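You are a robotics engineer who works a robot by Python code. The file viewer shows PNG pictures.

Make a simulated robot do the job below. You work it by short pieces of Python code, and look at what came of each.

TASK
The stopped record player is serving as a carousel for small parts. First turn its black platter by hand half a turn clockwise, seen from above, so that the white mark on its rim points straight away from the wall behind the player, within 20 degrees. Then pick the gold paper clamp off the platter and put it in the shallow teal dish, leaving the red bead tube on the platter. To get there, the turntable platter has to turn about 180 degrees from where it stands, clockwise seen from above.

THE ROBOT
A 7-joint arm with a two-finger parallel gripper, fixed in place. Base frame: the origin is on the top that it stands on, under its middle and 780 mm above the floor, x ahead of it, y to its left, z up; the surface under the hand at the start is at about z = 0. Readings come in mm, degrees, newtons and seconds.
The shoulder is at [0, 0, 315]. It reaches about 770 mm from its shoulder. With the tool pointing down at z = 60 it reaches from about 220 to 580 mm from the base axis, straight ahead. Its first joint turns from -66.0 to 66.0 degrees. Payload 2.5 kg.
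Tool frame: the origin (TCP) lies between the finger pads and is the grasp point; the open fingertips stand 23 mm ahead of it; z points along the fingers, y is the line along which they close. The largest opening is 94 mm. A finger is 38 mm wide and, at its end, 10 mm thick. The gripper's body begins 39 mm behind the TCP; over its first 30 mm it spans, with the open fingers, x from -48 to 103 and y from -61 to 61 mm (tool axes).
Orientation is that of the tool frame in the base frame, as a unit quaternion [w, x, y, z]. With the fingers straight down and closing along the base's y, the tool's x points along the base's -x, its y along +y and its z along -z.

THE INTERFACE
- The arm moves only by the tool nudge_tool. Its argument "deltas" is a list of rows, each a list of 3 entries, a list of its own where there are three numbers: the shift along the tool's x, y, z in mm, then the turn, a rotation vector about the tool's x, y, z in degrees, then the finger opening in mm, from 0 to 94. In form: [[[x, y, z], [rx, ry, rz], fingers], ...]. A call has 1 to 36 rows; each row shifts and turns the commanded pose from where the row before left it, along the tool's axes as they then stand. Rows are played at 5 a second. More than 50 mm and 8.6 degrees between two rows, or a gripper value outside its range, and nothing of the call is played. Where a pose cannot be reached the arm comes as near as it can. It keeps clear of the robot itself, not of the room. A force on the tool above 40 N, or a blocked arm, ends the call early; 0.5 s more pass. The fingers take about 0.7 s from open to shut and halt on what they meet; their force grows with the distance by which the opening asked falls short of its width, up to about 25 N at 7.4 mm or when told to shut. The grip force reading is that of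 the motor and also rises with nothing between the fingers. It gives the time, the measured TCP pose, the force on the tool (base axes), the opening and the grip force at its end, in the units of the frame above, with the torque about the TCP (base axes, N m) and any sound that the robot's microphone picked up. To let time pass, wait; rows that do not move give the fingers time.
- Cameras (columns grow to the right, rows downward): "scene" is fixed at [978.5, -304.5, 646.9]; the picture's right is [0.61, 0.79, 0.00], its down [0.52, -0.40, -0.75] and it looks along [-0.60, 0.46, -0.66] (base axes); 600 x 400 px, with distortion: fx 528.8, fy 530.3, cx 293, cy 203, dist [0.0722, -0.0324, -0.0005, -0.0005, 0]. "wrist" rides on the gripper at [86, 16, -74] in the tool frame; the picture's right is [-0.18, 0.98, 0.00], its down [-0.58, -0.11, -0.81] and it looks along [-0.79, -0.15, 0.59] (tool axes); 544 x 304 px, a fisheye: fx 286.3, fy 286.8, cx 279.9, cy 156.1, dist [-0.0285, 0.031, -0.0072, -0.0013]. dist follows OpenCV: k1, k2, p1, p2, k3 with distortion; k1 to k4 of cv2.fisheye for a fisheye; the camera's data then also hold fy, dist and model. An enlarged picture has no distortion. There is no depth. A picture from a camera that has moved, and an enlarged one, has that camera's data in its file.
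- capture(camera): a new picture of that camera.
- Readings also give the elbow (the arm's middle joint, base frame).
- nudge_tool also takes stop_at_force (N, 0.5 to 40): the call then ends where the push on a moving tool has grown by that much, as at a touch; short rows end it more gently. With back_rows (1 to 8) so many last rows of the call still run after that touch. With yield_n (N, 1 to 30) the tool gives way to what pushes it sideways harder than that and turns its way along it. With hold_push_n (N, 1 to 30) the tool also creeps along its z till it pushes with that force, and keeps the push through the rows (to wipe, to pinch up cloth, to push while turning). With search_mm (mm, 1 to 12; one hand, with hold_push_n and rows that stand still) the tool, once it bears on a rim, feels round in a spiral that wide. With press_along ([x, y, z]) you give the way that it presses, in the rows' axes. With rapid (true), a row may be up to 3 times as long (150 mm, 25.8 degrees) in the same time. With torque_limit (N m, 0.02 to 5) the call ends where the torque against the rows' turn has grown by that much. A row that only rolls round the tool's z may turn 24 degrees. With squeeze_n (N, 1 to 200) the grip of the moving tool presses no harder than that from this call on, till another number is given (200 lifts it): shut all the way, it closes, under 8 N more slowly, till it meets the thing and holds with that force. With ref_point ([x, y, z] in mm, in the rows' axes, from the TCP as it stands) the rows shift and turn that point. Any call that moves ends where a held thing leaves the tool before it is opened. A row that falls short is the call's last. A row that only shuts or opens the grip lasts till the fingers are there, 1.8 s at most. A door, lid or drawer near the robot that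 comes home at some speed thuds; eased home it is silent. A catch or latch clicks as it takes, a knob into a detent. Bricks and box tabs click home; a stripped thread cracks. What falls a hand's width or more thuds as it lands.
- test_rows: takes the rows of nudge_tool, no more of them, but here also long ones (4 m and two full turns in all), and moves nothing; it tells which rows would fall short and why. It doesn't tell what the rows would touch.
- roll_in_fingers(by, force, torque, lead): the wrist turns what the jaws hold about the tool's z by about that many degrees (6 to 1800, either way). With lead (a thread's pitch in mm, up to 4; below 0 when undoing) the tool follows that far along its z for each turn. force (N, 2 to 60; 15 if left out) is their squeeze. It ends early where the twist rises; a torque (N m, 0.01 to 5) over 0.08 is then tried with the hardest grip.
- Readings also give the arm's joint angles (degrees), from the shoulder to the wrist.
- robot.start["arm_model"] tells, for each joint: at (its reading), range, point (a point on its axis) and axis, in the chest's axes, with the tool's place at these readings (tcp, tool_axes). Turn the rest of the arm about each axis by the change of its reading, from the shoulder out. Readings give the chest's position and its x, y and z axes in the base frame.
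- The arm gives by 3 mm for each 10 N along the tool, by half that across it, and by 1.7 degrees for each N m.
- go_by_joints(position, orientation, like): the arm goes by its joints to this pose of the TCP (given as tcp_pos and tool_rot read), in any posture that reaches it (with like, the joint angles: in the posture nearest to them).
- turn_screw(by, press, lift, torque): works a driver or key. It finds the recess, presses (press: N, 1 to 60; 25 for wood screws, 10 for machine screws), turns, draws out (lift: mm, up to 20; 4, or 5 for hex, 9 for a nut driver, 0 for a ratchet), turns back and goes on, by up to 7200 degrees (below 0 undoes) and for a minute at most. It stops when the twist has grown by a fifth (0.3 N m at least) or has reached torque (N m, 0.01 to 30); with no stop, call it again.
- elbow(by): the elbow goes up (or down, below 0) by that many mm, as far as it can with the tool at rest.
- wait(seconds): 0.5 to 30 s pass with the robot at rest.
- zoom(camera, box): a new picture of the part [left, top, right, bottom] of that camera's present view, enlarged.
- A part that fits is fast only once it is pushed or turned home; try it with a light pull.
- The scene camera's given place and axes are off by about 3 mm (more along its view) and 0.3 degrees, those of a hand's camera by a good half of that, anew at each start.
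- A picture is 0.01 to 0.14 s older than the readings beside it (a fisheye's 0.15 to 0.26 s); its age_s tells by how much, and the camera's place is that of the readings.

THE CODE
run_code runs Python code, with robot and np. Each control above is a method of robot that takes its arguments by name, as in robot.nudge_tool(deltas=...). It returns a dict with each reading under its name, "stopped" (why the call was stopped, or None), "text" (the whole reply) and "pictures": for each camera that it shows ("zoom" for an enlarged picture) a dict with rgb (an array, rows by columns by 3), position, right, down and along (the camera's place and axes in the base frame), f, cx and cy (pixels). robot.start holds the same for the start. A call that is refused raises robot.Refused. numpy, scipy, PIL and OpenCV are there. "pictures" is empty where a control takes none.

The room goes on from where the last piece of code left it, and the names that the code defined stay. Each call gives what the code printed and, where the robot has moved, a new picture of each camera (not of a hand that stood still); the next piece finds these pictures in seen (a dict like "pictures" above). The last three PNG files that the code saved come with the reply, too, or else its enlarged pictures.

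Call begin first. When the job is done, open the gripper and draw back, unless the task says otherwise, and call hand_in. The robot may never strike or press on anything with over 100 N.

Request:
begin()

```text
The code runs in /workdir/runs/start0.
time: 0.0
tcp_pos: [382.4, 118.3, 232.8]
tool_rot: [0.0, 0.001, 1.0, 0.0]
force: [0.4, -0.2, -0.2]
ft_torque: [0.02, -0.02, 0.01]
opening: 94.1
finger_force: 0.0
joint angles: [15.5, 31.2, 41.7, 104.8, -25.3, 53.6, 37.5]
elbow: [170.0, -29.3, 558.3]
chest position: [0.1, -0.0, 314.0]
chest axes: [[1.0, -0.0004, 0.0], [0.0004, 1.0, 0.0], [0.0, 0.0, 1.0]]
at 0 s; pictures: scene, wrist
```

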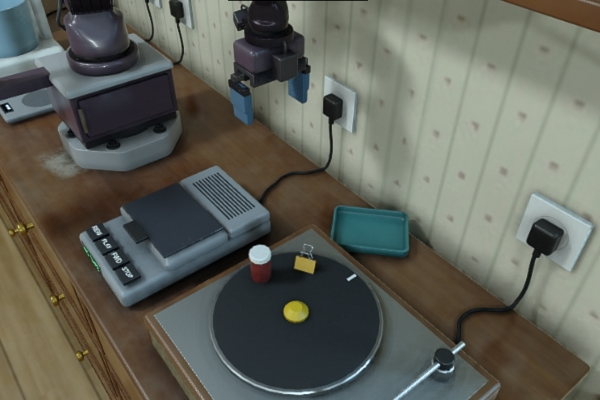

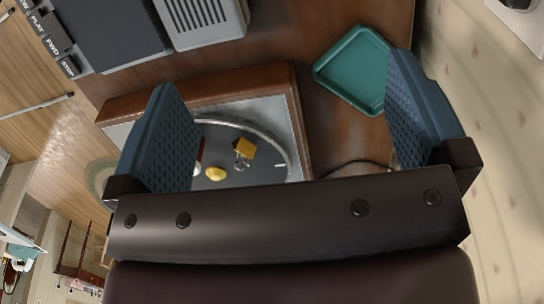

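```python
print({k:v for k,v in robot.start.items() if k not in('pictures',)})
for k,p in robot.start['pictures'].items():
    print(k,{a:b for a,b in p.items() if a!='rgb'})
from PIL import Image
z=robot.zoom(camera='scene',box=[190,220,400,400])
print({a:b for a,b in z['pictures']['zoom'].items() if a!='rgb'})
Image.fromarray(z['pictures']['zoom']['rgb']).save('a.png')
z=robot.zoom(camera='scene',box=[235,230,335,300])
Image.fromarray(z['pictures']['zoom']['rgb']).save('b.png')
z=robot.zoom(camera='scene',box=[300,180,600,400])
Image.fromarray(z['pictures']['zoom']['rgb']).save('c.png')
```

```text
{'stopped': None, 'text': 'time: 0.0\ntcp_pos: [382.4, 118.3, 232.8]\ntool_rot: [0.0, 0.001, 1.0, 0.0]\nforce: [0.4, -0.2, -0.2]\nft_torque: [0.02, -0.02, 0.01]\nopening: 94.1\nfinger_force: 0.0\njoint angles: [15.5, 31.2, 41.7, 104.8, -25.3, 53.6, 37.5]\nelbow: [170.0, -29.3, 558.3]\nchest position: [0.1, -0.0, 314.0]\nchest axes: [[1.0, -0.0004, 0.0], [0.0004, 1.0, 0.0], [0.0, 0.0, 1.0]]', 'time': 0.0, 'tcp_pos': [382.4, 118.3, 232.8], 'tool_rot': [0.0, 0.001, 1.0, 0.0], 'force': [0.4, -0.2, -0.2], 'ft_torque': [0.02, -0.02, 0.01], 'opening': 94.1, 'finger_force': 0.0, 'joint angles': [15.5, 31.2, 41.7, 104.8, -25.3, 53.6, 37.5], 'elbow': [170.0, -29.3, 558.3], 'chest position': [0.1, -0.0, 314.0], 'chest axes': [[1.0, -0.0004, 0.0], [0.0004, 1.0, 0.0], [0.0, 0.0, 1.0]], 'arm_model': {'at': [15.54, 31.17, 41.74, 104.82, -25.35, 53.6, 37.53], 'range': [[-64.0, 64.0], [-84.0, 118.0], [-147.0, 147.0], [2.0, 147.0], [-164.0, 164.0], [-115.0, 115.0], [-172.0, 172.0]], 'point': [[0.0, 0.0, -115.0], [0.0, 0.0, 0.0], [44.9, -12.5, 77.0], [171.3, -28.7, 246.1], [251.5, 17.9, 209.2], [381.9, 117.9, 88.4], [382.0, 118.0, 24.4]], 'axis': [[0.0, 0.0, -1.0], [0.268, 0.9634, 0.0], [0.4987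, -0.1387, 0.8556], [-0.3489, 0.8715, 0.3446], [0.6395, 0.4902, -0.5922], [-0.6085, 0.7935, -0.0004], [0.0015, 0.0007, -1.0]], 'slides': [False, False, False, False, False, False, False], 'tcp': [382.2, 118.0, -82.6], 'tool_axes': [[-1.0, 0.0009, -0.0015], [0.0009, 1.0, 0.0007], [0.0015, 0.0007, -1.0]]}}
scene {'position': array([ 978.5, -304.5,  646.9]), 'right': array([0.6089, 0.7933, 0.    ]), 'down': array([ 0.5203, -0.3993, -0.7549]), 'along': array([-0.5989,  0.4596, -0.6558]), 'f': 528.8, 'cx': 293.0, 'cy': 203.0, 'fy': 530.3, 'dist': array([ 0.0722, -0.0324, -0.0005, -0.0005,  0.    ]), 'model': 'radial', 'age_s': 0.071}
wrist {'position': array([294.5, 134.9, 306.8]), 'right': array([0.1842, 0.9829, 0.001 ]), 'down': array([ 0.5797, -0.1095,  0.8075]), 'along': array([ 0.7938, -0.1481, -0.5899]), 'f': 286.3, 'cx': 279.9, 'cy': 156.1, 'fy': 286.8, 'dist': array([-0.0285,  0.031 , -0.0072, -0.0013]), 'model': 'fisheye', 'age_s': 0.174}
{'position': array([ 978.5, -304.5,  646.9]), 'right': array([0.6089, 0.7933, 0.    ]), 'down': array([ 0.5203, -0.3993, -0.7549]), 'along': array([-0.5989,  0.4596, -0.6558]), 'f': 1176.9, 'cx': 295.4, 'cy': -37.8, 'age_s': 0.071}
at 0 s; pictures: a.png, b.png, c.png
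```

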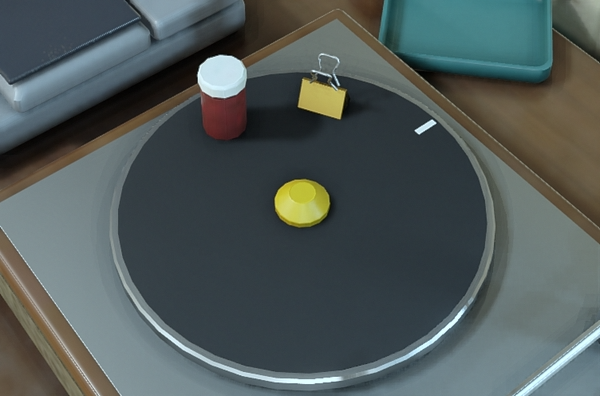

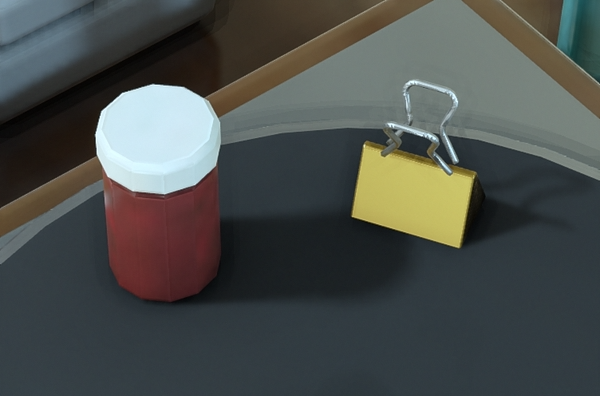

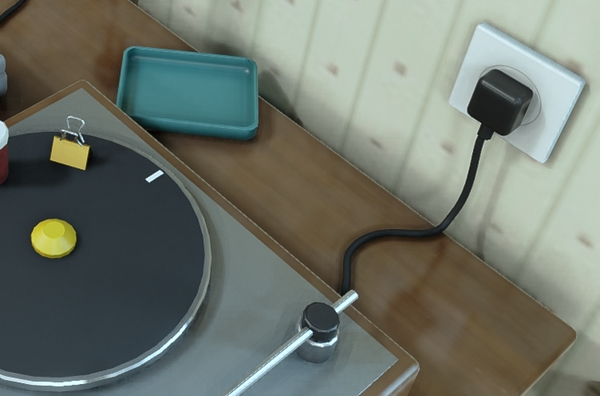

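```python
import cv2
from scipy.spatial.transform import Rotation as Rot
np.set_printoptions(precision=2,suppress=True)
def ray(p,u,v):
    fy=p.get('fy',p['f'])
    K=np.array([[p['f'],0,p['cx']],[0,fy,p['cy']],[0,0,1.]])
    pt=np.array([[[u,v]]],float)
    if 'dist' in p and p.get('model')=='fisheye':
        x,y=cv2.fisheye.undistortPoints(pt,K,np.array(p['dist'],float))[0,0]
    elif 'dist' in p:
        x,y=cv2.undistortPoints(pt,K,np.array(p['dist'],float))[0,0]
    else:
        x,y=(u-p['cx'])/p['f'],(v-p['cy'])/fy
    d=x*np.array(p['right'])+y*np.array(p['down'])+np.array(p['along'])
    return np.array(p['position'],float),d/np.linalg.norm(d)
def proj(p,X):
    X=np.atleast_2d(np.array(X,float))-p['position']
    c=np.stack([X@p['right'],X@p['down'],X@p['along']],1)
    fy=p.get('fy',p['f'])
    K=np.array([[p['f'],0,p['cx']],[0,fy,p['cy']],[0,0,1.]])
    if 'dist' in p and p.get('model')=='fisheye':
        return cv2.fisheye.projectPoints(c[:,None,:],np.zeros(3),np.zeros(3),K,np.array(p['dist'],float))[0][:,0]
    return cv2.projectPoints(c,np.zeros(3),np.zeros(3),K,np.array(p.get('dist',np.zeros(5)),float))[0][:,0]
def onz(p,u,v,z):
    o,d=ray(p,u,v); return o+d*(z-o[2])/d[2]
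def tri(*rs):
    A=np.zeros((3,3));b=np.zeros(3)
    for o,d in rs:
        M=np.eye(3)-np.outer(d,d);A+=M;b+=M@o
    X=np.linalg.solve(A,b)
    return X,[round(float(np.linalg.norm(np.cross(X-o,d))),1) for o,d in rs]
S0=robot.start['pictures']['scene'];W0=robot.start['pictures']['wrist']
print('knob',tri(ray(S0,296,310),ray(W0,216,173)))
print('mark',tri(ray(S0,351,277.5),ray(W0,280,165.5)))
print('clamp',tri(ray(S0,305,265),ray(W0,245,149)))
print('corner',tri(ray(S0,313,225),ray(W0,291,61)))
for n,(u,v) in dict(d1=(336,208),d2=(408,213),d3=(409,252),d4=(331,245)).items(): print(n,onz(S0,u,v,15))
print('wall',onz(S0,420,235,0),onz(S0,587,367,0),onz(S0,200,78,0))
Image.fromarray(W0['rgb']).resize((1088,608),Image.LANCZOS).save('a.png')
Image.fromarray(S0['rgb']).resize((1200,800),Image.LANCZOS).save('b.png')
```

```text
knob (array([631.36, -29.89,  73.75]), [2.5, 2.5])
mark (array([631.91,  69.35,  71.21]), [2.9, 2.9])
clamp (array([577.65,  30.69,  75.99]), [4.6, 4.6])
corner (array([484.06, 114.69,  34.68]), [2.2, 2.2])
d1 [459.48 191.48  15.  ]
d2 [547.41 284.09  15.  ]
d3 [614.44 214.94  15.  ]
d4 [524.6  123.77  15.  ]
wall [589.24 272.46   0.  ] [897.94 259.01   0.  ] [-138.54  255.29    0.  ]
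at 0 s; pictures: a.png, b.png
```

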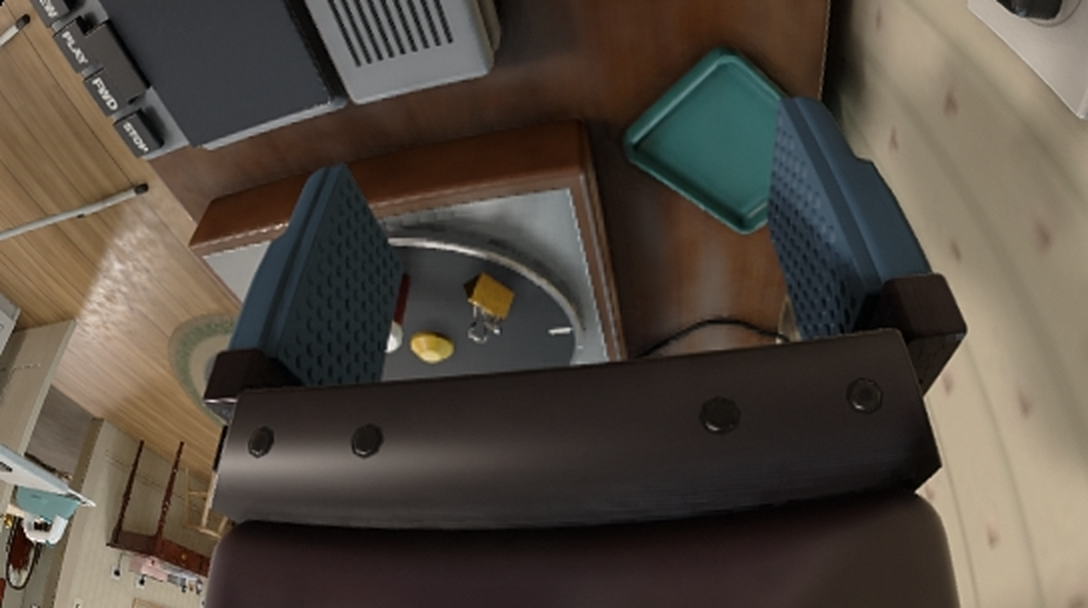

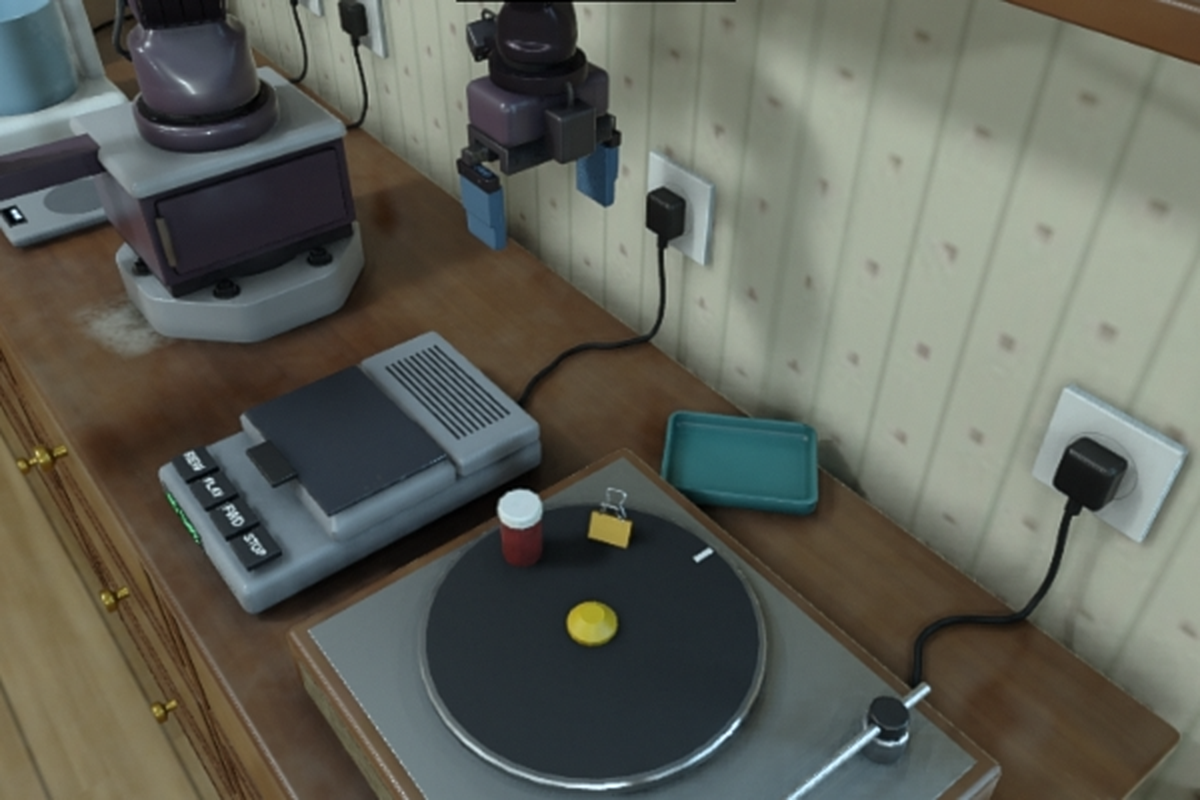

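```python
last=robot.start
def Rq(q): return Rot.from_quat([q[1],q[2],q[3],q[0]])
def qR(R):
    x,y,z,w=R.as_quat(); return [float(w),float(x),float(y),float(z)]
def pose(): return np.array(last['tcp_pos'],float),Rq(last['tool_rot'])
def mkrows(wps,op,step=25,astep=6,start=None):
    p,R=start or pose(); rows=[]
    for (p2,R2) in wps:
        p2=np.array(p2,float); rv=(R.inv()*R2).as_rotvec()
        n=max(1,int(np.ceil(np.linalg.norm(p2-p)/step)),int(np.ceil(np.degrees(np.linalg.norm(rv))/astep)))
        for i in range(n):
            Ri=R*Rot.from_rotvec(rv*i/n)
            rows.append([[float(a) for a in Ri.inv().apply((p2-p)/n)],[float(a) for a in np.degrees(rv/n)],float(op)])
        p,R=p2,R2
    return rows
def show(r):
    print({k:r.get(k) for k in('time','tcp_pos','force','ft_torque','opening','finger_force','joint angles','elbow','stopped')}, 'z',Rq(r['tool_rot']).apply([0,0,1]),'y',Rq(r['tool_rot']).apply([0,1,0]))
    if 'sound' in r['text']: print(r['text'])
def play(rows,**kw):
    global last
    for i in range(0,len(rows),36):
        last=robot.nudge_tool(deltas=rows[i:i+36],**kw)
        if last['stopped']: break
    show(last); return last
def goto(p,R,op,step=25,astep=6,**kw): return play(mkrows([(p,R)],op,step,astep),**kw)
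Rdown=Rq([0,0,1,0])
def Ry(a): return Rot.from_euler('y',a,degrees=True)
def Rz(a): return Rot.from_euler('z',a,degrees=True)
def Rx(a): return Rot.from_euler('x',a,degrees=True)
def save(p,name,s=2):
    im=Image.fromarray(p['rgb']); im.resize((im.width*s,im.height*s),Image.LANCZOS).save(name)
AM=robot.start['arm_model']
def fk(q,allpts=False):
    R=Rot.identity(); t=np.zeros(3); pts=[]
    for i in range(7):
        pt=np.array(AM['point'][i]); ax=np.array(AM['axis'][i]); ax=ax/np.linalg.norm(ax)
        pts.append(R.apply(pt)+t+[0,0,315])
        Ri=Rot.from_rotvec(ax*np.radians(q[i]-AM['at'][i]))
        t=R.apply(pt-Ri.apply(pt))+t; R=R*Ri
    p=R.apply(AM['tcp'])+t+[0,0,315]; Rt=R*Rot.from_matrix(np.array(AM['tool_axes']).T)
    return (p,Rt,pts) if allpts else (p,Rt)
print(fk([0,0,0,0,0,0,0],True))
print('shelf',[ (lambda o,d:o+d*(y-o[1])/d[1])(*ray(S0,550,17)) for y in (100,150,200,260)])
Rt=Ry(15)*Rdown
print(Rt.apply([0,0,1]))
rows=mkrows([([480,-20,250],Rt)],94)
print(robot.test_rows(deltas=rows)['text'])
```

```text
(array([  -0.08,    0.  , 1085.91]), Rotation.from_matrix(array([[ 1., -0., -0.],
                            [ 0.,  1.,  0.],
                            [ 0., -0.,  1.]])), [array([  0.,   0., 200.]), array([  0.,   0., 315.]), array([  0.03,  -0.01, 405.01]), array([ 27.4 ,   0.06, 614.97]), array([ -0.02,  -0.02, 710.96]), array([  0.01,   0.03, 914.91]), array([ -0.03,   0.07, 978.91])])
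shelf [array([776.11, 100.  , 482.29]), array([751.09, 150.  , 461.94]), array([726.07, 200.  , 441.6 ]), array([696.05, 260.  , 417.18])]
[-0.26  0.   -0.97]
every row is in reach
at 0 s; pictures: scene, wrist
```

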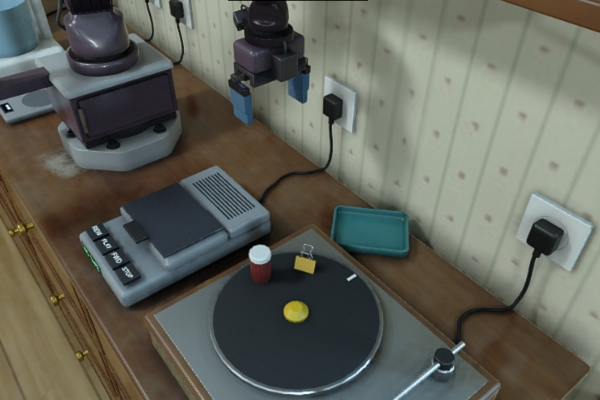

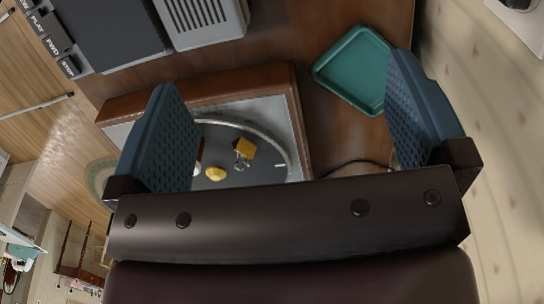

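```python
play(rows)
W1=robot.capture(camera='wrist')['pictures']['wrist']; save(W1,'a.png')
```

```text
{'time': 1.9, 'tcp_pos': [481.8, -20.0, 250.7], 'force': [0.6, 0.9, 0.1], 'ft_torque': [-0.01, 0.03, -0.02], 'opening': 94.1, 'finger_force': 0.1, 'joint angles': [20.4, 51.0, 34.9, 65.0, -24.8, 86.5, 12.1], 'elbow': [237.6, -73.0, 486.5], 'stopped': None} z [-0.26  0.   -0.97] y [ 0.  1. -0.]
at 2 s; pictures: scene, wrist, a.png
```

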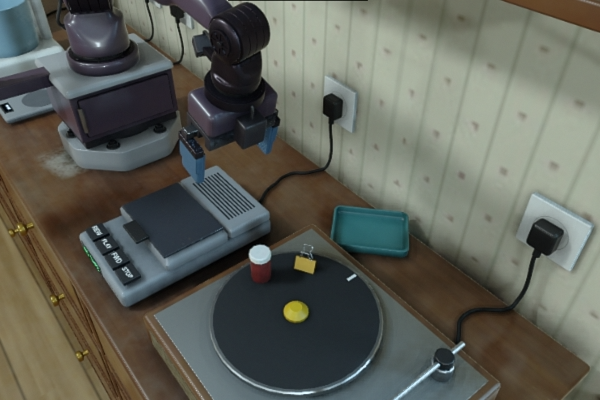

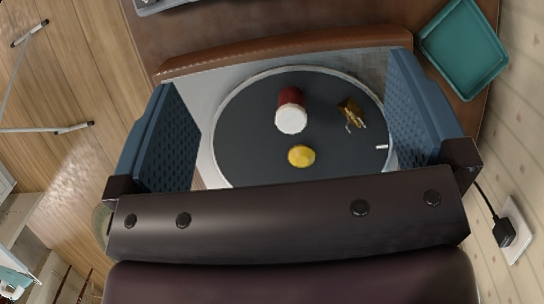

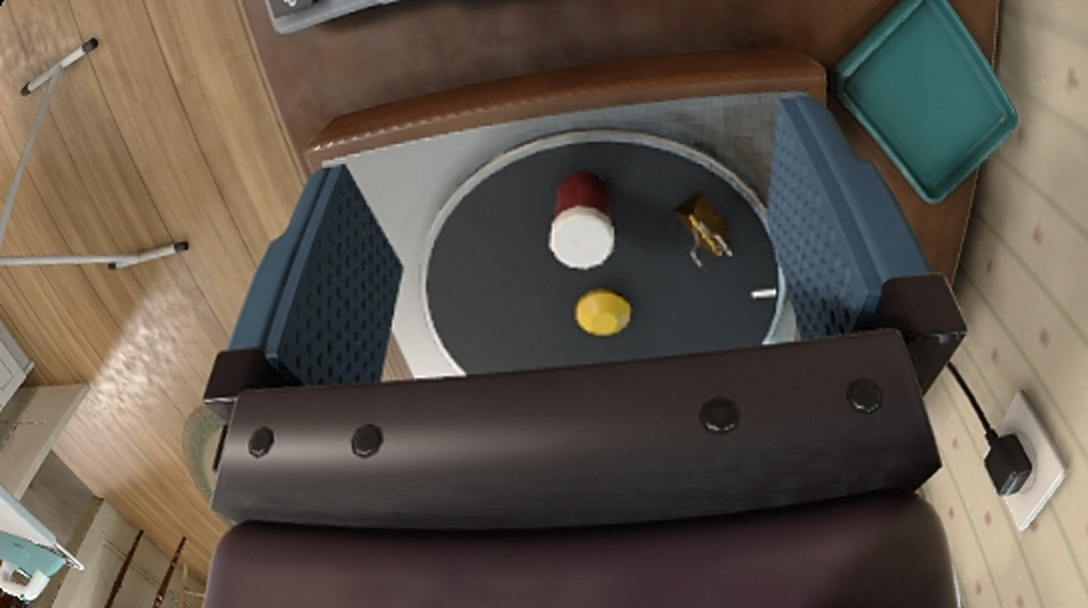

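```python
Z1=robot.zoom(camera='wrist',box=[260,70,400,180])['pictures']['zoom']; save(Z1,'a.png',2)
Zs=robot.zoom(camera='scene',box=[240,235,370,330])['pictures']['zoom']; save(Zs,'b.png',2)
print(Z1['rgb'].shape,Zs['rgb'].shape)
print('mark',tri(ray(S0,351,277.5),ray(W1,381.5,146.7)))
print('tubetop',tri(ray(S0,259.7,253),ray(W1,291,119.5)))
print('dish',tri(ray(S0,409,250),ray(W1,466,99)))
```

```text
(544, 544, 3) (396, 600, 3)
mark (array([632.93,  67.24,  73.9 ]), [2.4, 2.4])
tubetop (array([552.76, -31.6 , 119.65]), [3.1, 3.1])
dish (array([611.69, 217.18,  15.41]), [0.6, 0.6])
at 2 s; pictures: a.png, b.png
```

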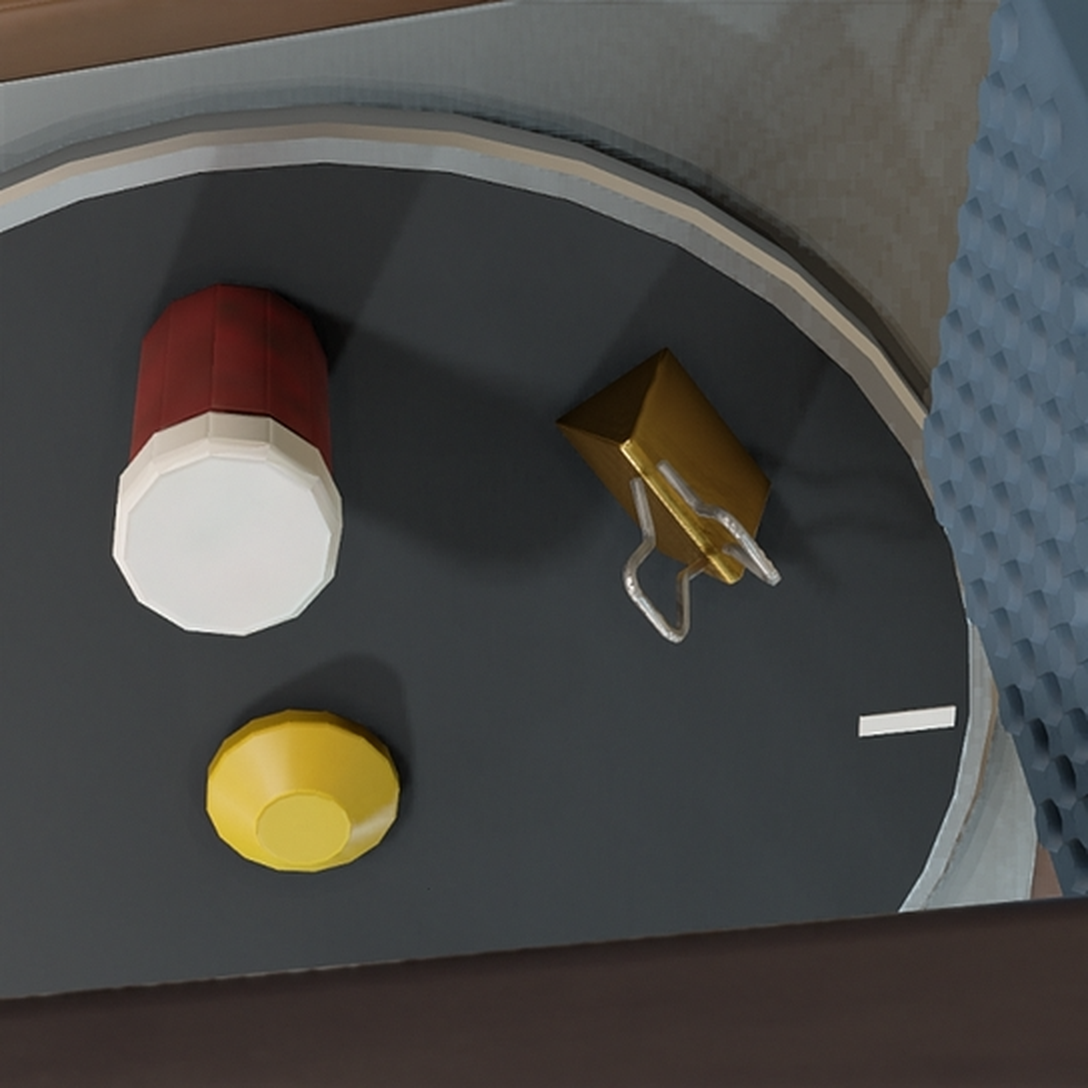

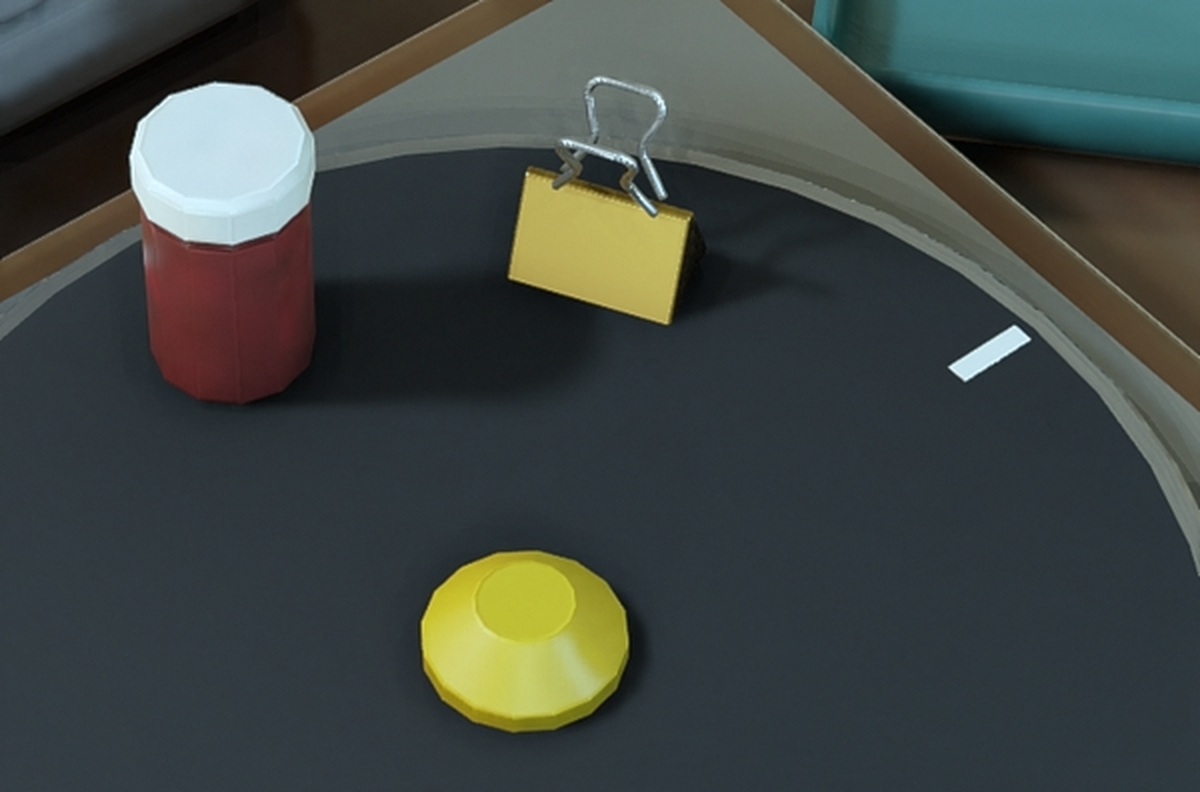

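```python
def r2(p,u,v,s=2): return ray(p,(u+.5)/s-.5,(v+.5)/s-.5)
def oz(p,u,v,z,s=2): return onz(p,(u+.5)/s-.5,(v+.5)/s-.5,z)
pairs=dict(mark=((989,353),(907,721)),knobtop=((525,601),(303,828)),tubetop=((222,143),(226,546)),
 cl_botL=((509,278),(556,422)),cl_topL=((530,168),(627,443)),cl_topR=((692,212),(736,580)),cl_botRback=((706,250),(771,487)),h1=((597,149),(652,618)),h2=((627,84),(755,555)))
for k,(a,b) in pairs.items(): print(k,tri(r2(Zs,*a),r2(Z1,*b)))
def fitc(P):
    P=np.array(P)[:,:2];A=np.c_[2*P,np.ones(len(P))];s=np.linalg.lstsq(A,(P**2).sum(1),rcond=None)[0]
    r=np.sqrt(s[2]+s[0]**2+s[1]**2);return s[:2],r,np.std(np.linalg.norm(P-s[:2],axis=1))
for z in (68,72,76):
    print(z,'wrist',fitc([oz(Z1,u,v,z) for u,v in [(80,202),(200,172),(328,163),(450,175),(570,203),(680,247),(775,307),(858,381),(968,625),(965,735),(940,825),(900,910)]]+[oz(W1,u,v,z) for u,v in [(427,285),(440,232),(440,345),(480,180)]]))
    print(z,'scene',fitc([oz(S0,u,v,z) for u,v in [(426,640),(759,640),(593,778),(600,505),(470,740),(720,735)]]))
```

```text
mark (array([632.96,  68.06,  74.02]), [2.5, 2.5])
knobtop (array([633.46, -31.38,  84.3 ]), [2.8, 2.8])
tubetop (array([553.56, -31.64, 122.24]), [3.2, 3.2])
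cl_botL (array([569.85,  14.6 ,  73.14]), [3.0, 3.0])
cl_topL (array([564.62,  22.9 ,  90.98]), [2.8, 2.8])
cl_topR (array([589.56,  37.94,  91.39]), [2.5, 2.5])
cl_botRback (array([585.48,  45.66,  73.53]), [3.0, 3.0])
h1 (array([581.68,  23.44, 109.53]), [2.6, 2.6])
h2 (array([573.09,  36.9 , 109.92]), [2.8, 2.8])
68 wrist (array([638.99, -29.85]), np.float64(111.8647315811642), np.float64(0.5503106197578991))
68 scene (array([630.21, -32.33]), np.float64(111.53577368206356), np.float64(1.1029130940655383))
72 wrist (array([635.79, -29.47]), np.float64(110.24702035077014), np.float64(0.5423524039983848))
72 scene (array([632.61, -34.21]), np.float64(110.76509982695227), np.float64(1.0952923437175854))
76 wrist (array([632.59, -29.09]), np.float64(108.62930912038665), np.float64(0.534394188239096))
76 scene (array([635.02, -36.1 ]), np.float64(109.99442597183416), np.float64(1.087671593369689))
at 2 s; pictures: none, as the robot has not moved
```

```python
from scipy.optimize import least_squares
lo=np.array([r[0] for r in AM['range']]);hi=np.array([r[1] for r in AM['range']])
def Rtool(az,tilt):
    # camera on the outer/upper side; z leans toward azimuth az
    return Rz(az)*Ry(-tilt)*Rx(180)
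print(Rtool(0,30).as_matrix())
def ik(p,R,q0,w=0.01):
    q0=np.clip(q0,lo+1,hi-1)
    def f(q):
        a,b=fk(q); return np.r_[a-p,np.degrees((b*R.inv()).as_rotvec())*3,w*(q-q0)]
    s=least_squares(f,q0,bounds=(lo,hi),max_nfev=60); return s.x,np.linalg.norm(f(s.x)[:6])
C=np.array([634,-31.5]);ZP=73.5
def pol(r,a,z): return np.array([C[0]+r*np.cos(np.radians(a)),C[1]+r*np.sin(np.radians(a)),z])
for turn in (180,185,190):
    p=pol(84,133-turn,105)
    for mis in (0,8):
      for tl in (40,45,50,55):
        R=Rtool(31+180-turn-mis,tl); w=p-171*R.apply([0,0,1])-[0,0,315]
        print(turn,mis,tl,round(np.linalg.norm(w),1),end=' | ')
      print()
for nm,p,R in [('grasp',pol(84,133-188,105),Rtool(20,45)),('s0',pol(90,270,103),Rtool(0,25)),('s1',pol(90,180,103),Rtool(0,25)),('s2',pol(90,82,103),Rtool(0,25)),('dish',np.array([536,203,36]),Rtool(20,45))]:
    for q0 in ([20,70,35,40,-25,50,-150],[0,70,-35,40,25,50,150],[20,70,35,40,150,-50,0],[0,70,-35,40,-150,-50,0]):
        q,e=ik(p,R,np.array(q0,float)); print(nm,q.round(0),round(e,1),fk(q,True)[2][3].round(0))
```

```text
[[ 0.87 -0.    0.5 ]
 [ 0.   -1.   -0.  ]
 [ 0.5   0.   -0.87]]
180 0 40 620.6 | 180 0 45 614.3 | 180 0 50 609.1 | 180 0 55 605.0 | 
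180 8 40 610.7 | 180 8 45 603.3 | 180 8 50 597.1 | 180 8 55 592.1 | 
185 0 40 609.9 | 185 0 45 603.0 | 185 0 50 597.2 | 185 0 55 592.6 | 
185 8 40 601.1 | 185 8 45 593.2 | 185 8 50 586.5 | 185 8 55 581.1 | 
190 0 40 599.4 | 190 0 45 591.9 | 190 0 50 585.6 | 190 0 55 580.6 | 
190 8 40 591.8 | 190 8 45 583.4 | 190 8 50 576.3 | 190 8 55 570.5 | 
grasp [  37.   92.   71.   52.  -90.   27. -172.] 31.9 [ 256. -158.  297.]
grasp [ 13.  83.  -3.  31.  48.  35. 115.] 0.0 [293. -70. 324.]
grasp [ 26.  89.  52.  31. 152. -33. -39.] 0.0 [ 279. -114.  302.]
grasp [  14.   83.   -1.   31. -134.  -35.  -65.] 0.0 [292. -72. 324.]
s0 [  30.   83.   54.   43.  -61.   47. -172.] 0.0 [ 271. -130.  336.]
s0 [  4.  75. -22.  43.  37.  42. 151.] 0.0 [295. -31. 366.]
s0 [ 23.  77.  31.  43. 147. -41.  -1.] 0.0 [ 279. -104.  360.]
s0 [   5.   75.  -20.   43. -146.  -41.  -28.] 0.0 [295. -35. 367.]
s1 [  18.   56.   21.   86.  -43.   19. -152.] 0.0 [253. -71. 462.]
s1 [ -5.  55. -13.  86.  38.  18. 146.] 0.0 [260.  18. 466.]
s1 [ 14.  55.  15.  86. 149. -17.  20.] 0.0 [255. -56. 465.]
s1 [  -2.   54.   -8.   86. -154.  -17.  -25.] 0.0 [259.   4. 468.]
s2 [   4.   77.   27.   42.  -39.   42. -158.] 0.0 [298.  -7. 359.]
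s2 [-17.  78. -31.  42.  37.  42. 172.] 0.0 [290.  71. 356.]
s2 [  3.  77.  25.  42. 144. -42.  21.] 0.0 [298.  -4. 360.]
s2 [ -15.   77.  -27.   42. -149.  -41.   -6.] 0.0 [291.  65. 359.]
dish [  18.   90.   61.   85. -141.   40.  -97.] 0.0 [293. -69. 302.]
dish [-16.  67.   8.  85.  13. -17. 162.] 0.0 [275.  80. 407.]
dish [ 20.  95.  67.  85.  38. -43.  76.] 0.0 [288. -80. 277.]
dish [ -14.   67.   10.   85. -164.   18.  -23.] 0.0 [278.  73. 406.]
at 2 s; pictures: none, as the robot has not moved
```

```python
pt=np.array([560,-40,260.]);Rt=Rtool(20,25)
q,e=ik(pt,Rt,np.array([0,50,-10,70,38,40,135.]));print(q,e)
q0=np.array(last['joint angles'])
for s in np.linspace(0,1,6):
    a,b,pts=fk(q0+(q-q0)*s,True);print(a,b.apply([103,0,-60])+a,pts[3])
last=robot.go_by_joints(position=[float(a) for a in pt],orientation=qR(Rt),like=[float(a) for a in q]);show(last)
```

```text
[ -1.77  41.38 -14.86  76.06  30.7   44.63 133.86] 0.0004557770540339846
[481.33 -20.32 250.6 ] [397.32 -20.09 335.17] [237.21 -71.49 486.34]
[489.42  -6.89 235.93] [413.32  38.06 315.92] [236.73 -55.69 492.74]
[501.96  -1.25 228.27] [457.41  78.11 305.25] [234.54 -40.59 499.6 ]
[519.07  -4.43 228.84] [520.56  85.25 307.35] [230.7  -26.26 506.89]
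[539.37 -17.24 239.  ] [583.67  51.98 325.35] [225.26 -12.78 514.57]
[560. -40. 260.] [623.89 -16.75 357.91] [218.29  -0.23 522.56]
{'time': 4.8, 'tcp_pos': [559.7, -40.4, 259.6], 'force': [0.3, -0.2, 0.0], 'ft_torque': [0.04, 0.01, 0.03], 'opening': 94.1, 'finger_force': 0.1, 'joint angles': [-1.0, 41.2, -13.6, 76.2, 29.8, 44.1, 134.6], 'elbow': [215.7, -3.0, 522.6], 'stopped': None} z [ 0.4   0.14 -0.9 ] y [ 0.34 -0.94 -0.  ]
at 5 s; pictures: scene, wrist
```

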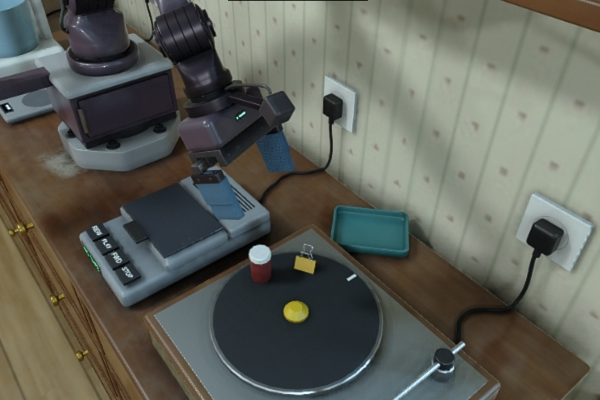

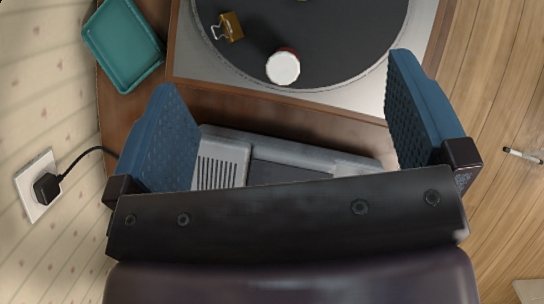

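```python
W2=robot.capture(camera='wrist')['pictures']['wrist']; save(W2,'a.png')
Z2=robot.zoom(camera='wrist',box=[70,0,200,110])['pictures']['zoom']
goto([650,-40,235],Rtool(20,35),94)
W3=robot.capture(camera='wrist')['pictures']['wrist']; save(W3,'b.png')
zz=robot.zoom(camera='scene',box=[200,80,400,280])['pictures']['zoom']; save(zz,'c.png')
```

```text
{'time': 6.2, 'tcp_pos': [648.8, -38.8, 236.0], 'force': [-0.4, -0.1, 0.4], 'ft_torque': [0.01, 0.01, -0.01], 'opening': 94.1, 'finger_force': 0.0, 'joint angles': [3.2, 59.0, -10.1, 50.2, 34.5, 43.8, 134.2], 'elbow': [272.2, -19.8, 446.5], 'stopped': None} z [ 0.53  0.2  -0.82] y [ 0.34 -0.94  0.  ]
at 6 s; pictures: scene, wrist, a.png, b.png, c.png
```

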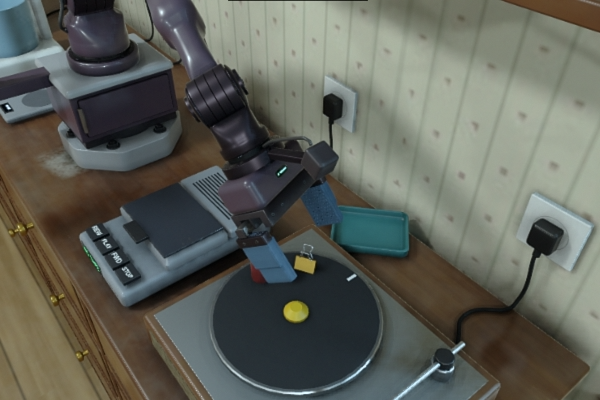

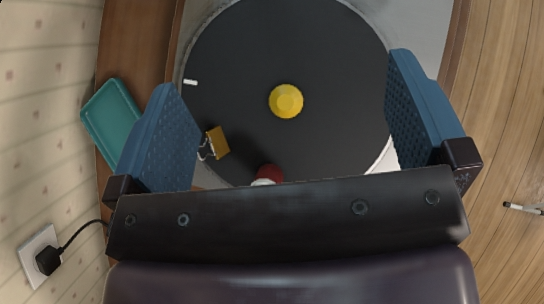

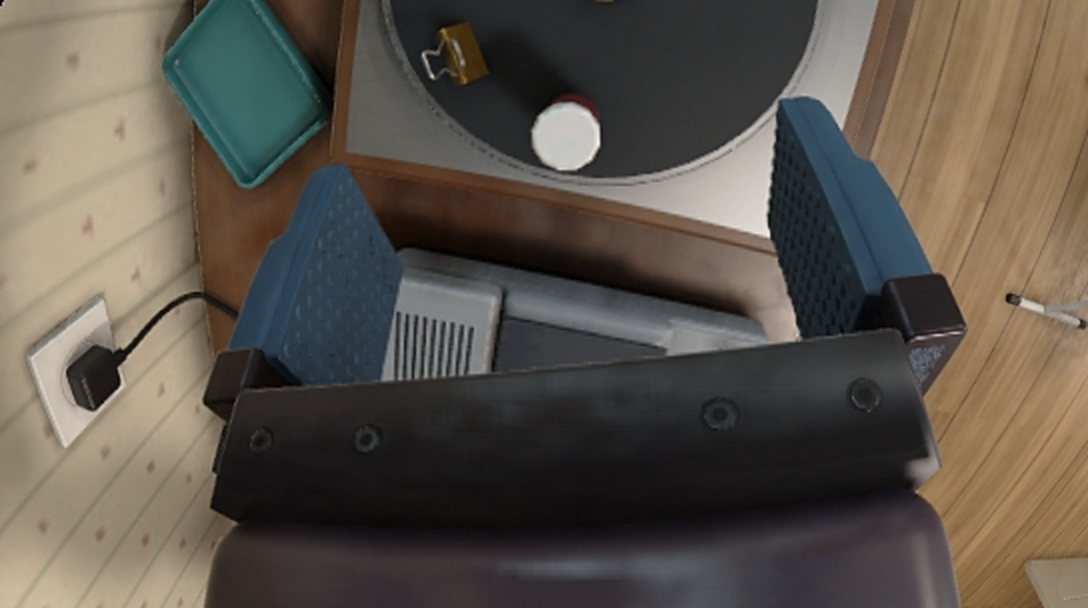

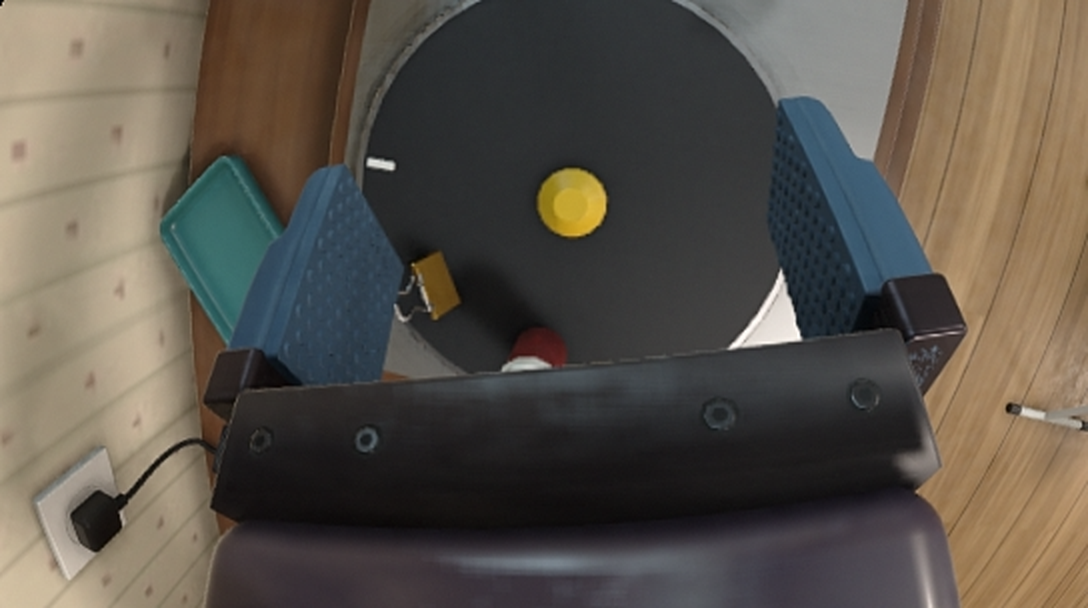

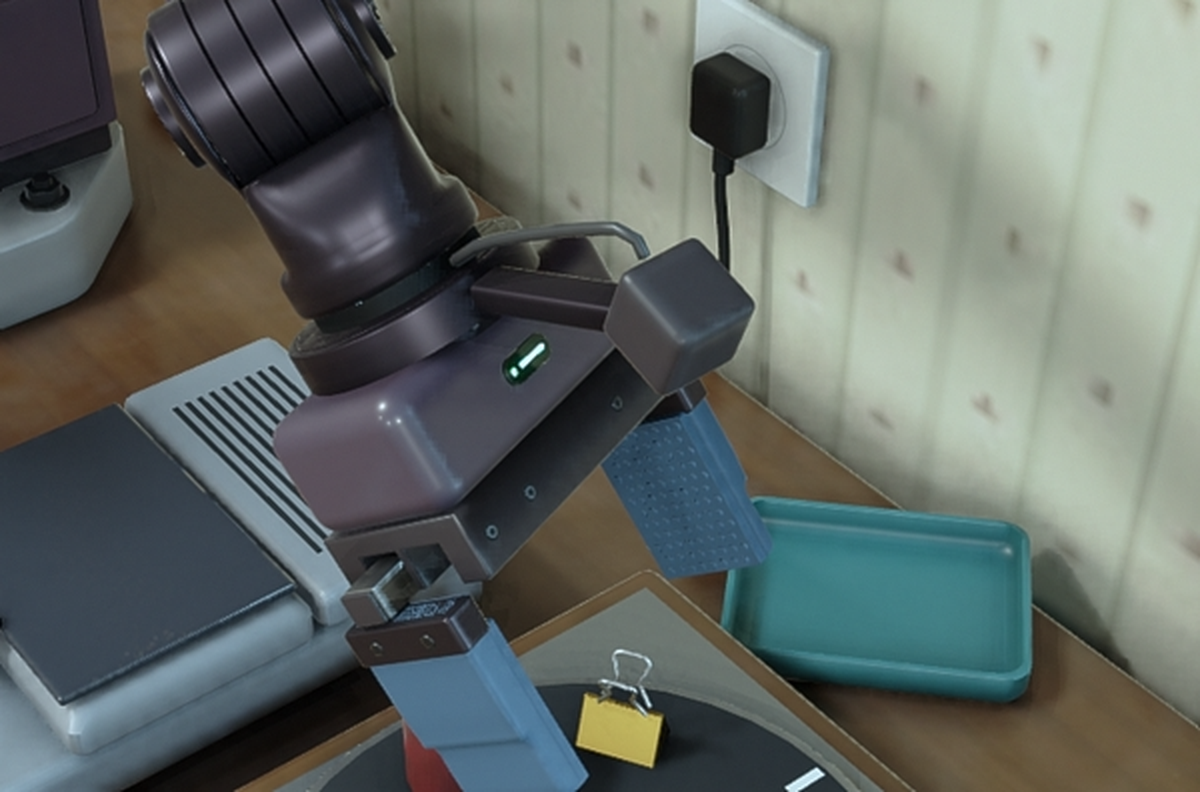

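```python
Z3=robot.zoom(camera='wrist',box=[170,20,330,180])['pictures']['zoom']; save(Z3,'a.png')
print('knob',tri(r2(W3,572,203),r2(Z1,303,828)),tri(r2(W3,572,203),r2(Zs,525,601)))
print('mark',tri(r2(W3,381,163.5),r2(Z1,907,721)),tri(r2(W3,381,163.5),r2(Zs,989,353)))
print('circle',fitc([oz(W3,u,v,73.5) for u,v in [(364,170),(372,125),(400,68),(445,22),(690,8),(740,48),(775,100),(765,295),(730,345),(440,350)]]))
print('dish wall corner',tri(r2(W2,165,62),r2(W3,162,226),r2(zz,1025,528),r2(W1,1016,118)))
print('dish near corner',tri(r2(W2,247,184),r2(zz,752,499),r2(W0,722,50)))
print('dish far corner',tri(r2(W3,228,158),r2(zz,1025,675),r2(W1,932,200),r2(W0,745,229)))
print('dish 4 corner',tri(r2(W2,329,120),r2(zz,726,622),r2(W1,838,74),r2(W0,627,137)))
print('socket corner',tri(r2(W3,106,448),r2(W2,102,294),r2(zz,808,205)))
p,R=pose()
for nm,a,b in [('Lup',(343,166),(755,568)),('Llow',(403,265),(672,577))]:
    X,e=tri(r2(W3,*a),r2(zz,*b));print(nm,R.inv().apply(X-p),e)
print('plinth edge',oz(W3,360,0,55),oz(W3,335,160,55),oz(W2,335,160,55))
```

```text
knob (array([637.43, -29.68,  81.24]), [0.5, 0.5]) (array([635.86, -32.61,  85.47]), [3.1, 3.1])
mark (array([636.7 ,  71.31,  71.12]), [0.0, 0.0]) (array([636.79,  65.11,  78.92]), [3.0, 3.0])
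circle (array([638.1 , -29.81]), np.float64(109.40722526170448), np.float64(0.5473529783217421))
dish wall corner (array([552.97, 281.99,  15.67]), [6.8, 2.2, 5.1, 4.0])
dish near corner (array([461.35, 200.49,  11.17]), [7.3, 5.4, 2.9])
dish far corner (array([612.22, 217.04,  13.66]), [2.7, 2.9, 1.3, 1.7])
dish 4 corner (array([517.33, 135.11,  12.81]), [6.8, 6.3, 1.3, 3.5])
socket corner (array([430.54, 246.92, 136.43]), [2.5, 0.5, 3.0])
Lup [ 20.05 -42.1   19.1 ] [3.3, 3.3]
Llow [-15.27 -43.33  20.04] [2.3, 2.3]
plinth edge [723.1  107.34  55.  ] [631.75 106.96  55.  ] [509.85 106.18  55.  ]
at 6 s; pictures: a.png
```

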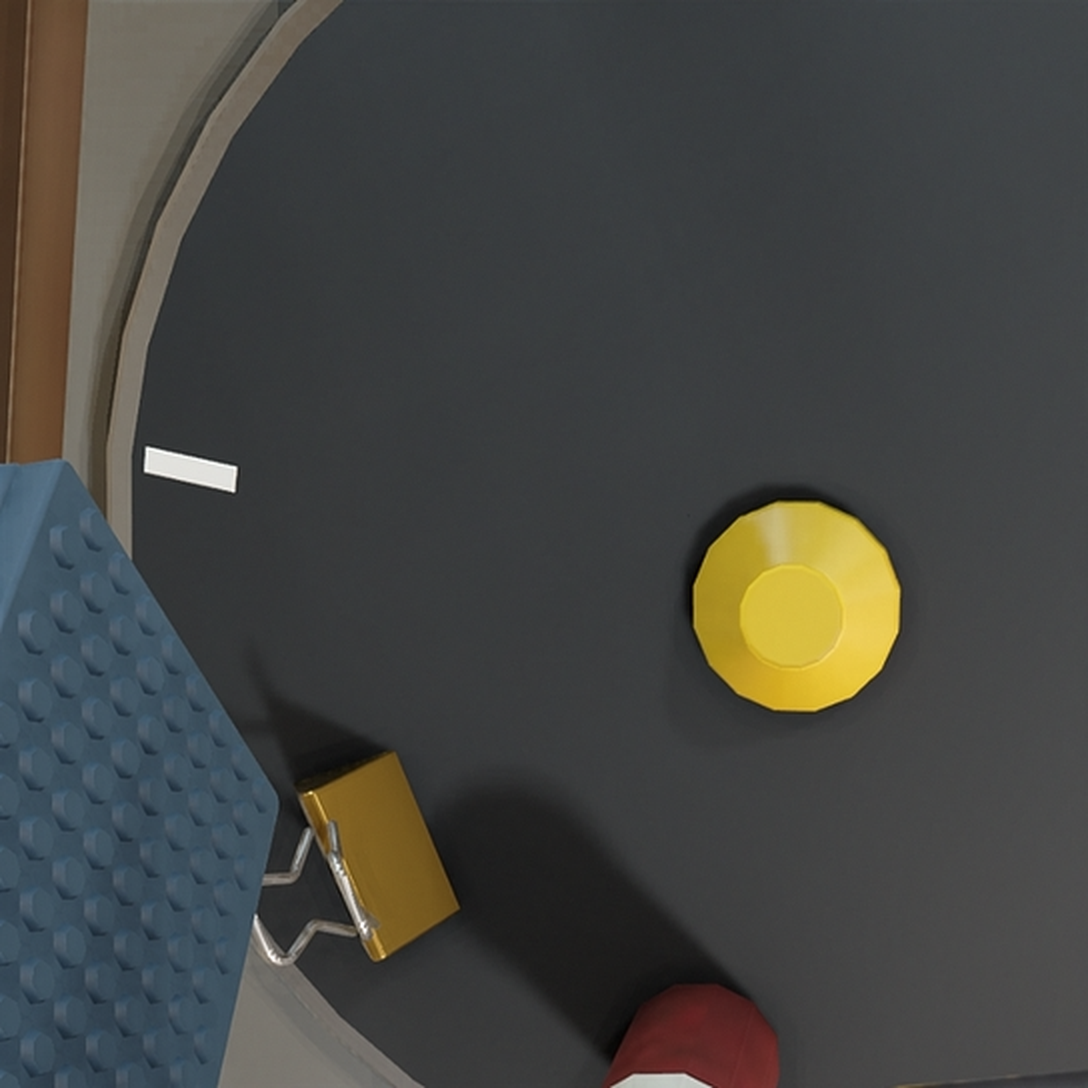

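```python
C=np.array([637,-30.]);ZP=72
Rs=Rtool(20,25); tipT=np.array([-18,0,22.5]); off=Rs.apply(tipT);print(off)
A0=265;RR=88
arc=[(pol(RR,a,ZP)-off,Rs) for a in np.linspace(A0,A0-188,20)]
print(robot.test_rows(deltas=mkrows([(pol(RR,A0,ZP+70)-off,Rs)]+arc,0,step=100,astep=20))['text'])
goto(pol(RR,A0,ZP+80)-off,Rs,0)
goto(pol(RR,A0,ZP+14)-off,Rs,0,step=12)
zz=robot.zoom(camera='scene',box=[160,200,400,400])['pictures']['zoom']; save(zz,'c.png')
```

```text
[ -6.39  -2.33 -28.  ]
every row is in reach
{'time': 7.6, 'tcp_pos': [637.1, -117.1, 178.9], 'force': [-0.3, -0.2, 1.3], 'ft_torque': [0.01, 0.0, 0.0], 'opening': 0.1, 'finger_force': 19.6, 'joint angles': [9.9, 70.2, -12.9, 36.8, 31.4, 55.0, 133.5], 'elbow': [287.4, -55.4, 391.8], 'stopped': None} z [ 0.4   0.15 -0.9 ] y [ 0.35 -0.94  0.  ]
{'time': 9.1, 'tcp_pos': [637.3, -113.3, 112.6], 'force': [-0.6, -0.1, 0.3], 'ft_torque': [0.01, -0.01, -0.01], 'opening': 0.1, 'finger_force': 19.6, 'joint angles': [9.9, 76.3, -11.7, 37.2, 32.4, 48.5, 131.7], 'elbow': [293.0, -55.8, 359.2], 'stopped': None} z [ 0.4   0.14 -0.9 ] y [ 0.34 -0.94  0.  ]
at 9 s; pictures: scene, wrist, c.png
```

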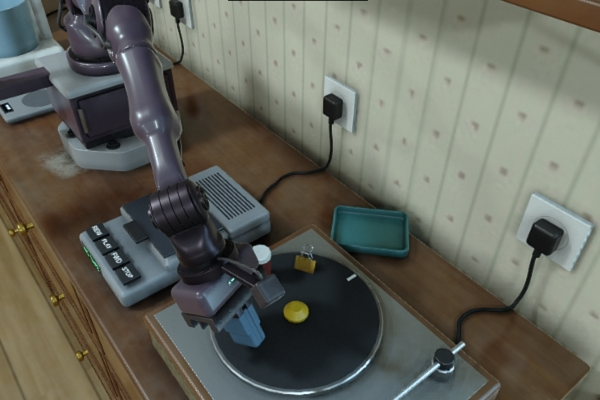

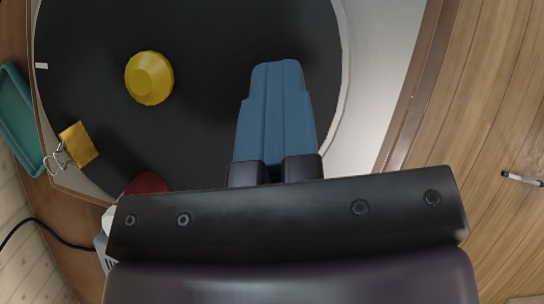

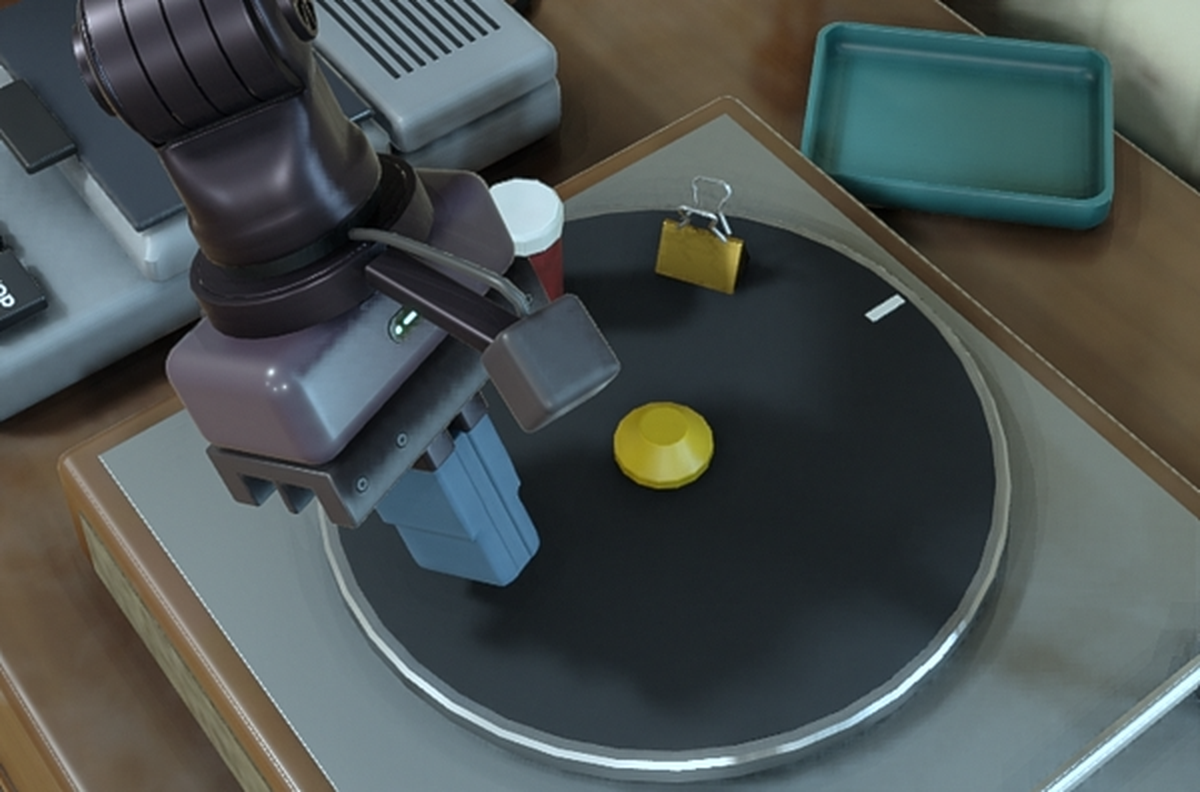

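```python
p,R=pose()
play(mkrows([(p+[0,0,-18],R)],0,step=0.8),stop_at_force=2.5)
last=robot.wait(seconds=0.5);show(last)
```

```text
{'time': 14.0, 'tcp_pos': [637.4, -113.8, 99.7], 'force': [-0.6, 0.0, 0.2], 'ft_torque': [-0.01, 0.03, 0.0], 'opening': 0.1, 'finger_force': 19.6, 'joint angles': [10.1, 78.4, -11.6, 35.5, 32.5, 48.1, 131.7], 'elbow': [294.2, -59.5, 348.3], 'stopped': "stopped in row 22: the force on the tool changed by as much as was asked; the commanded pose now lies on the row's line, as far along as the tool got"} z [ 0.4   0.14 -0.91] y [ 0.34 -0.94  0.  ]
{'time': 14.5, 'tcp_pos': [637.4, -113.8, 99.7], 'force': [-1.1, -0.6, 0.3], 'ft_torque': [-0.05, 0.01, -0.01], 'opening': 0.1, 'finger_force': 20.3, 'joint angles': [10.1, 78.4, -11.6, 35.5, 32.5, 48.1, 131.7], 'elbow': [294.2, -59.5, 348.3], 'stopped': None} z [ 0.4   0.14 -0.9 ] y [ 0.34 -0.94  0.  ]
at 14 s; pictures: scene, wrist
```

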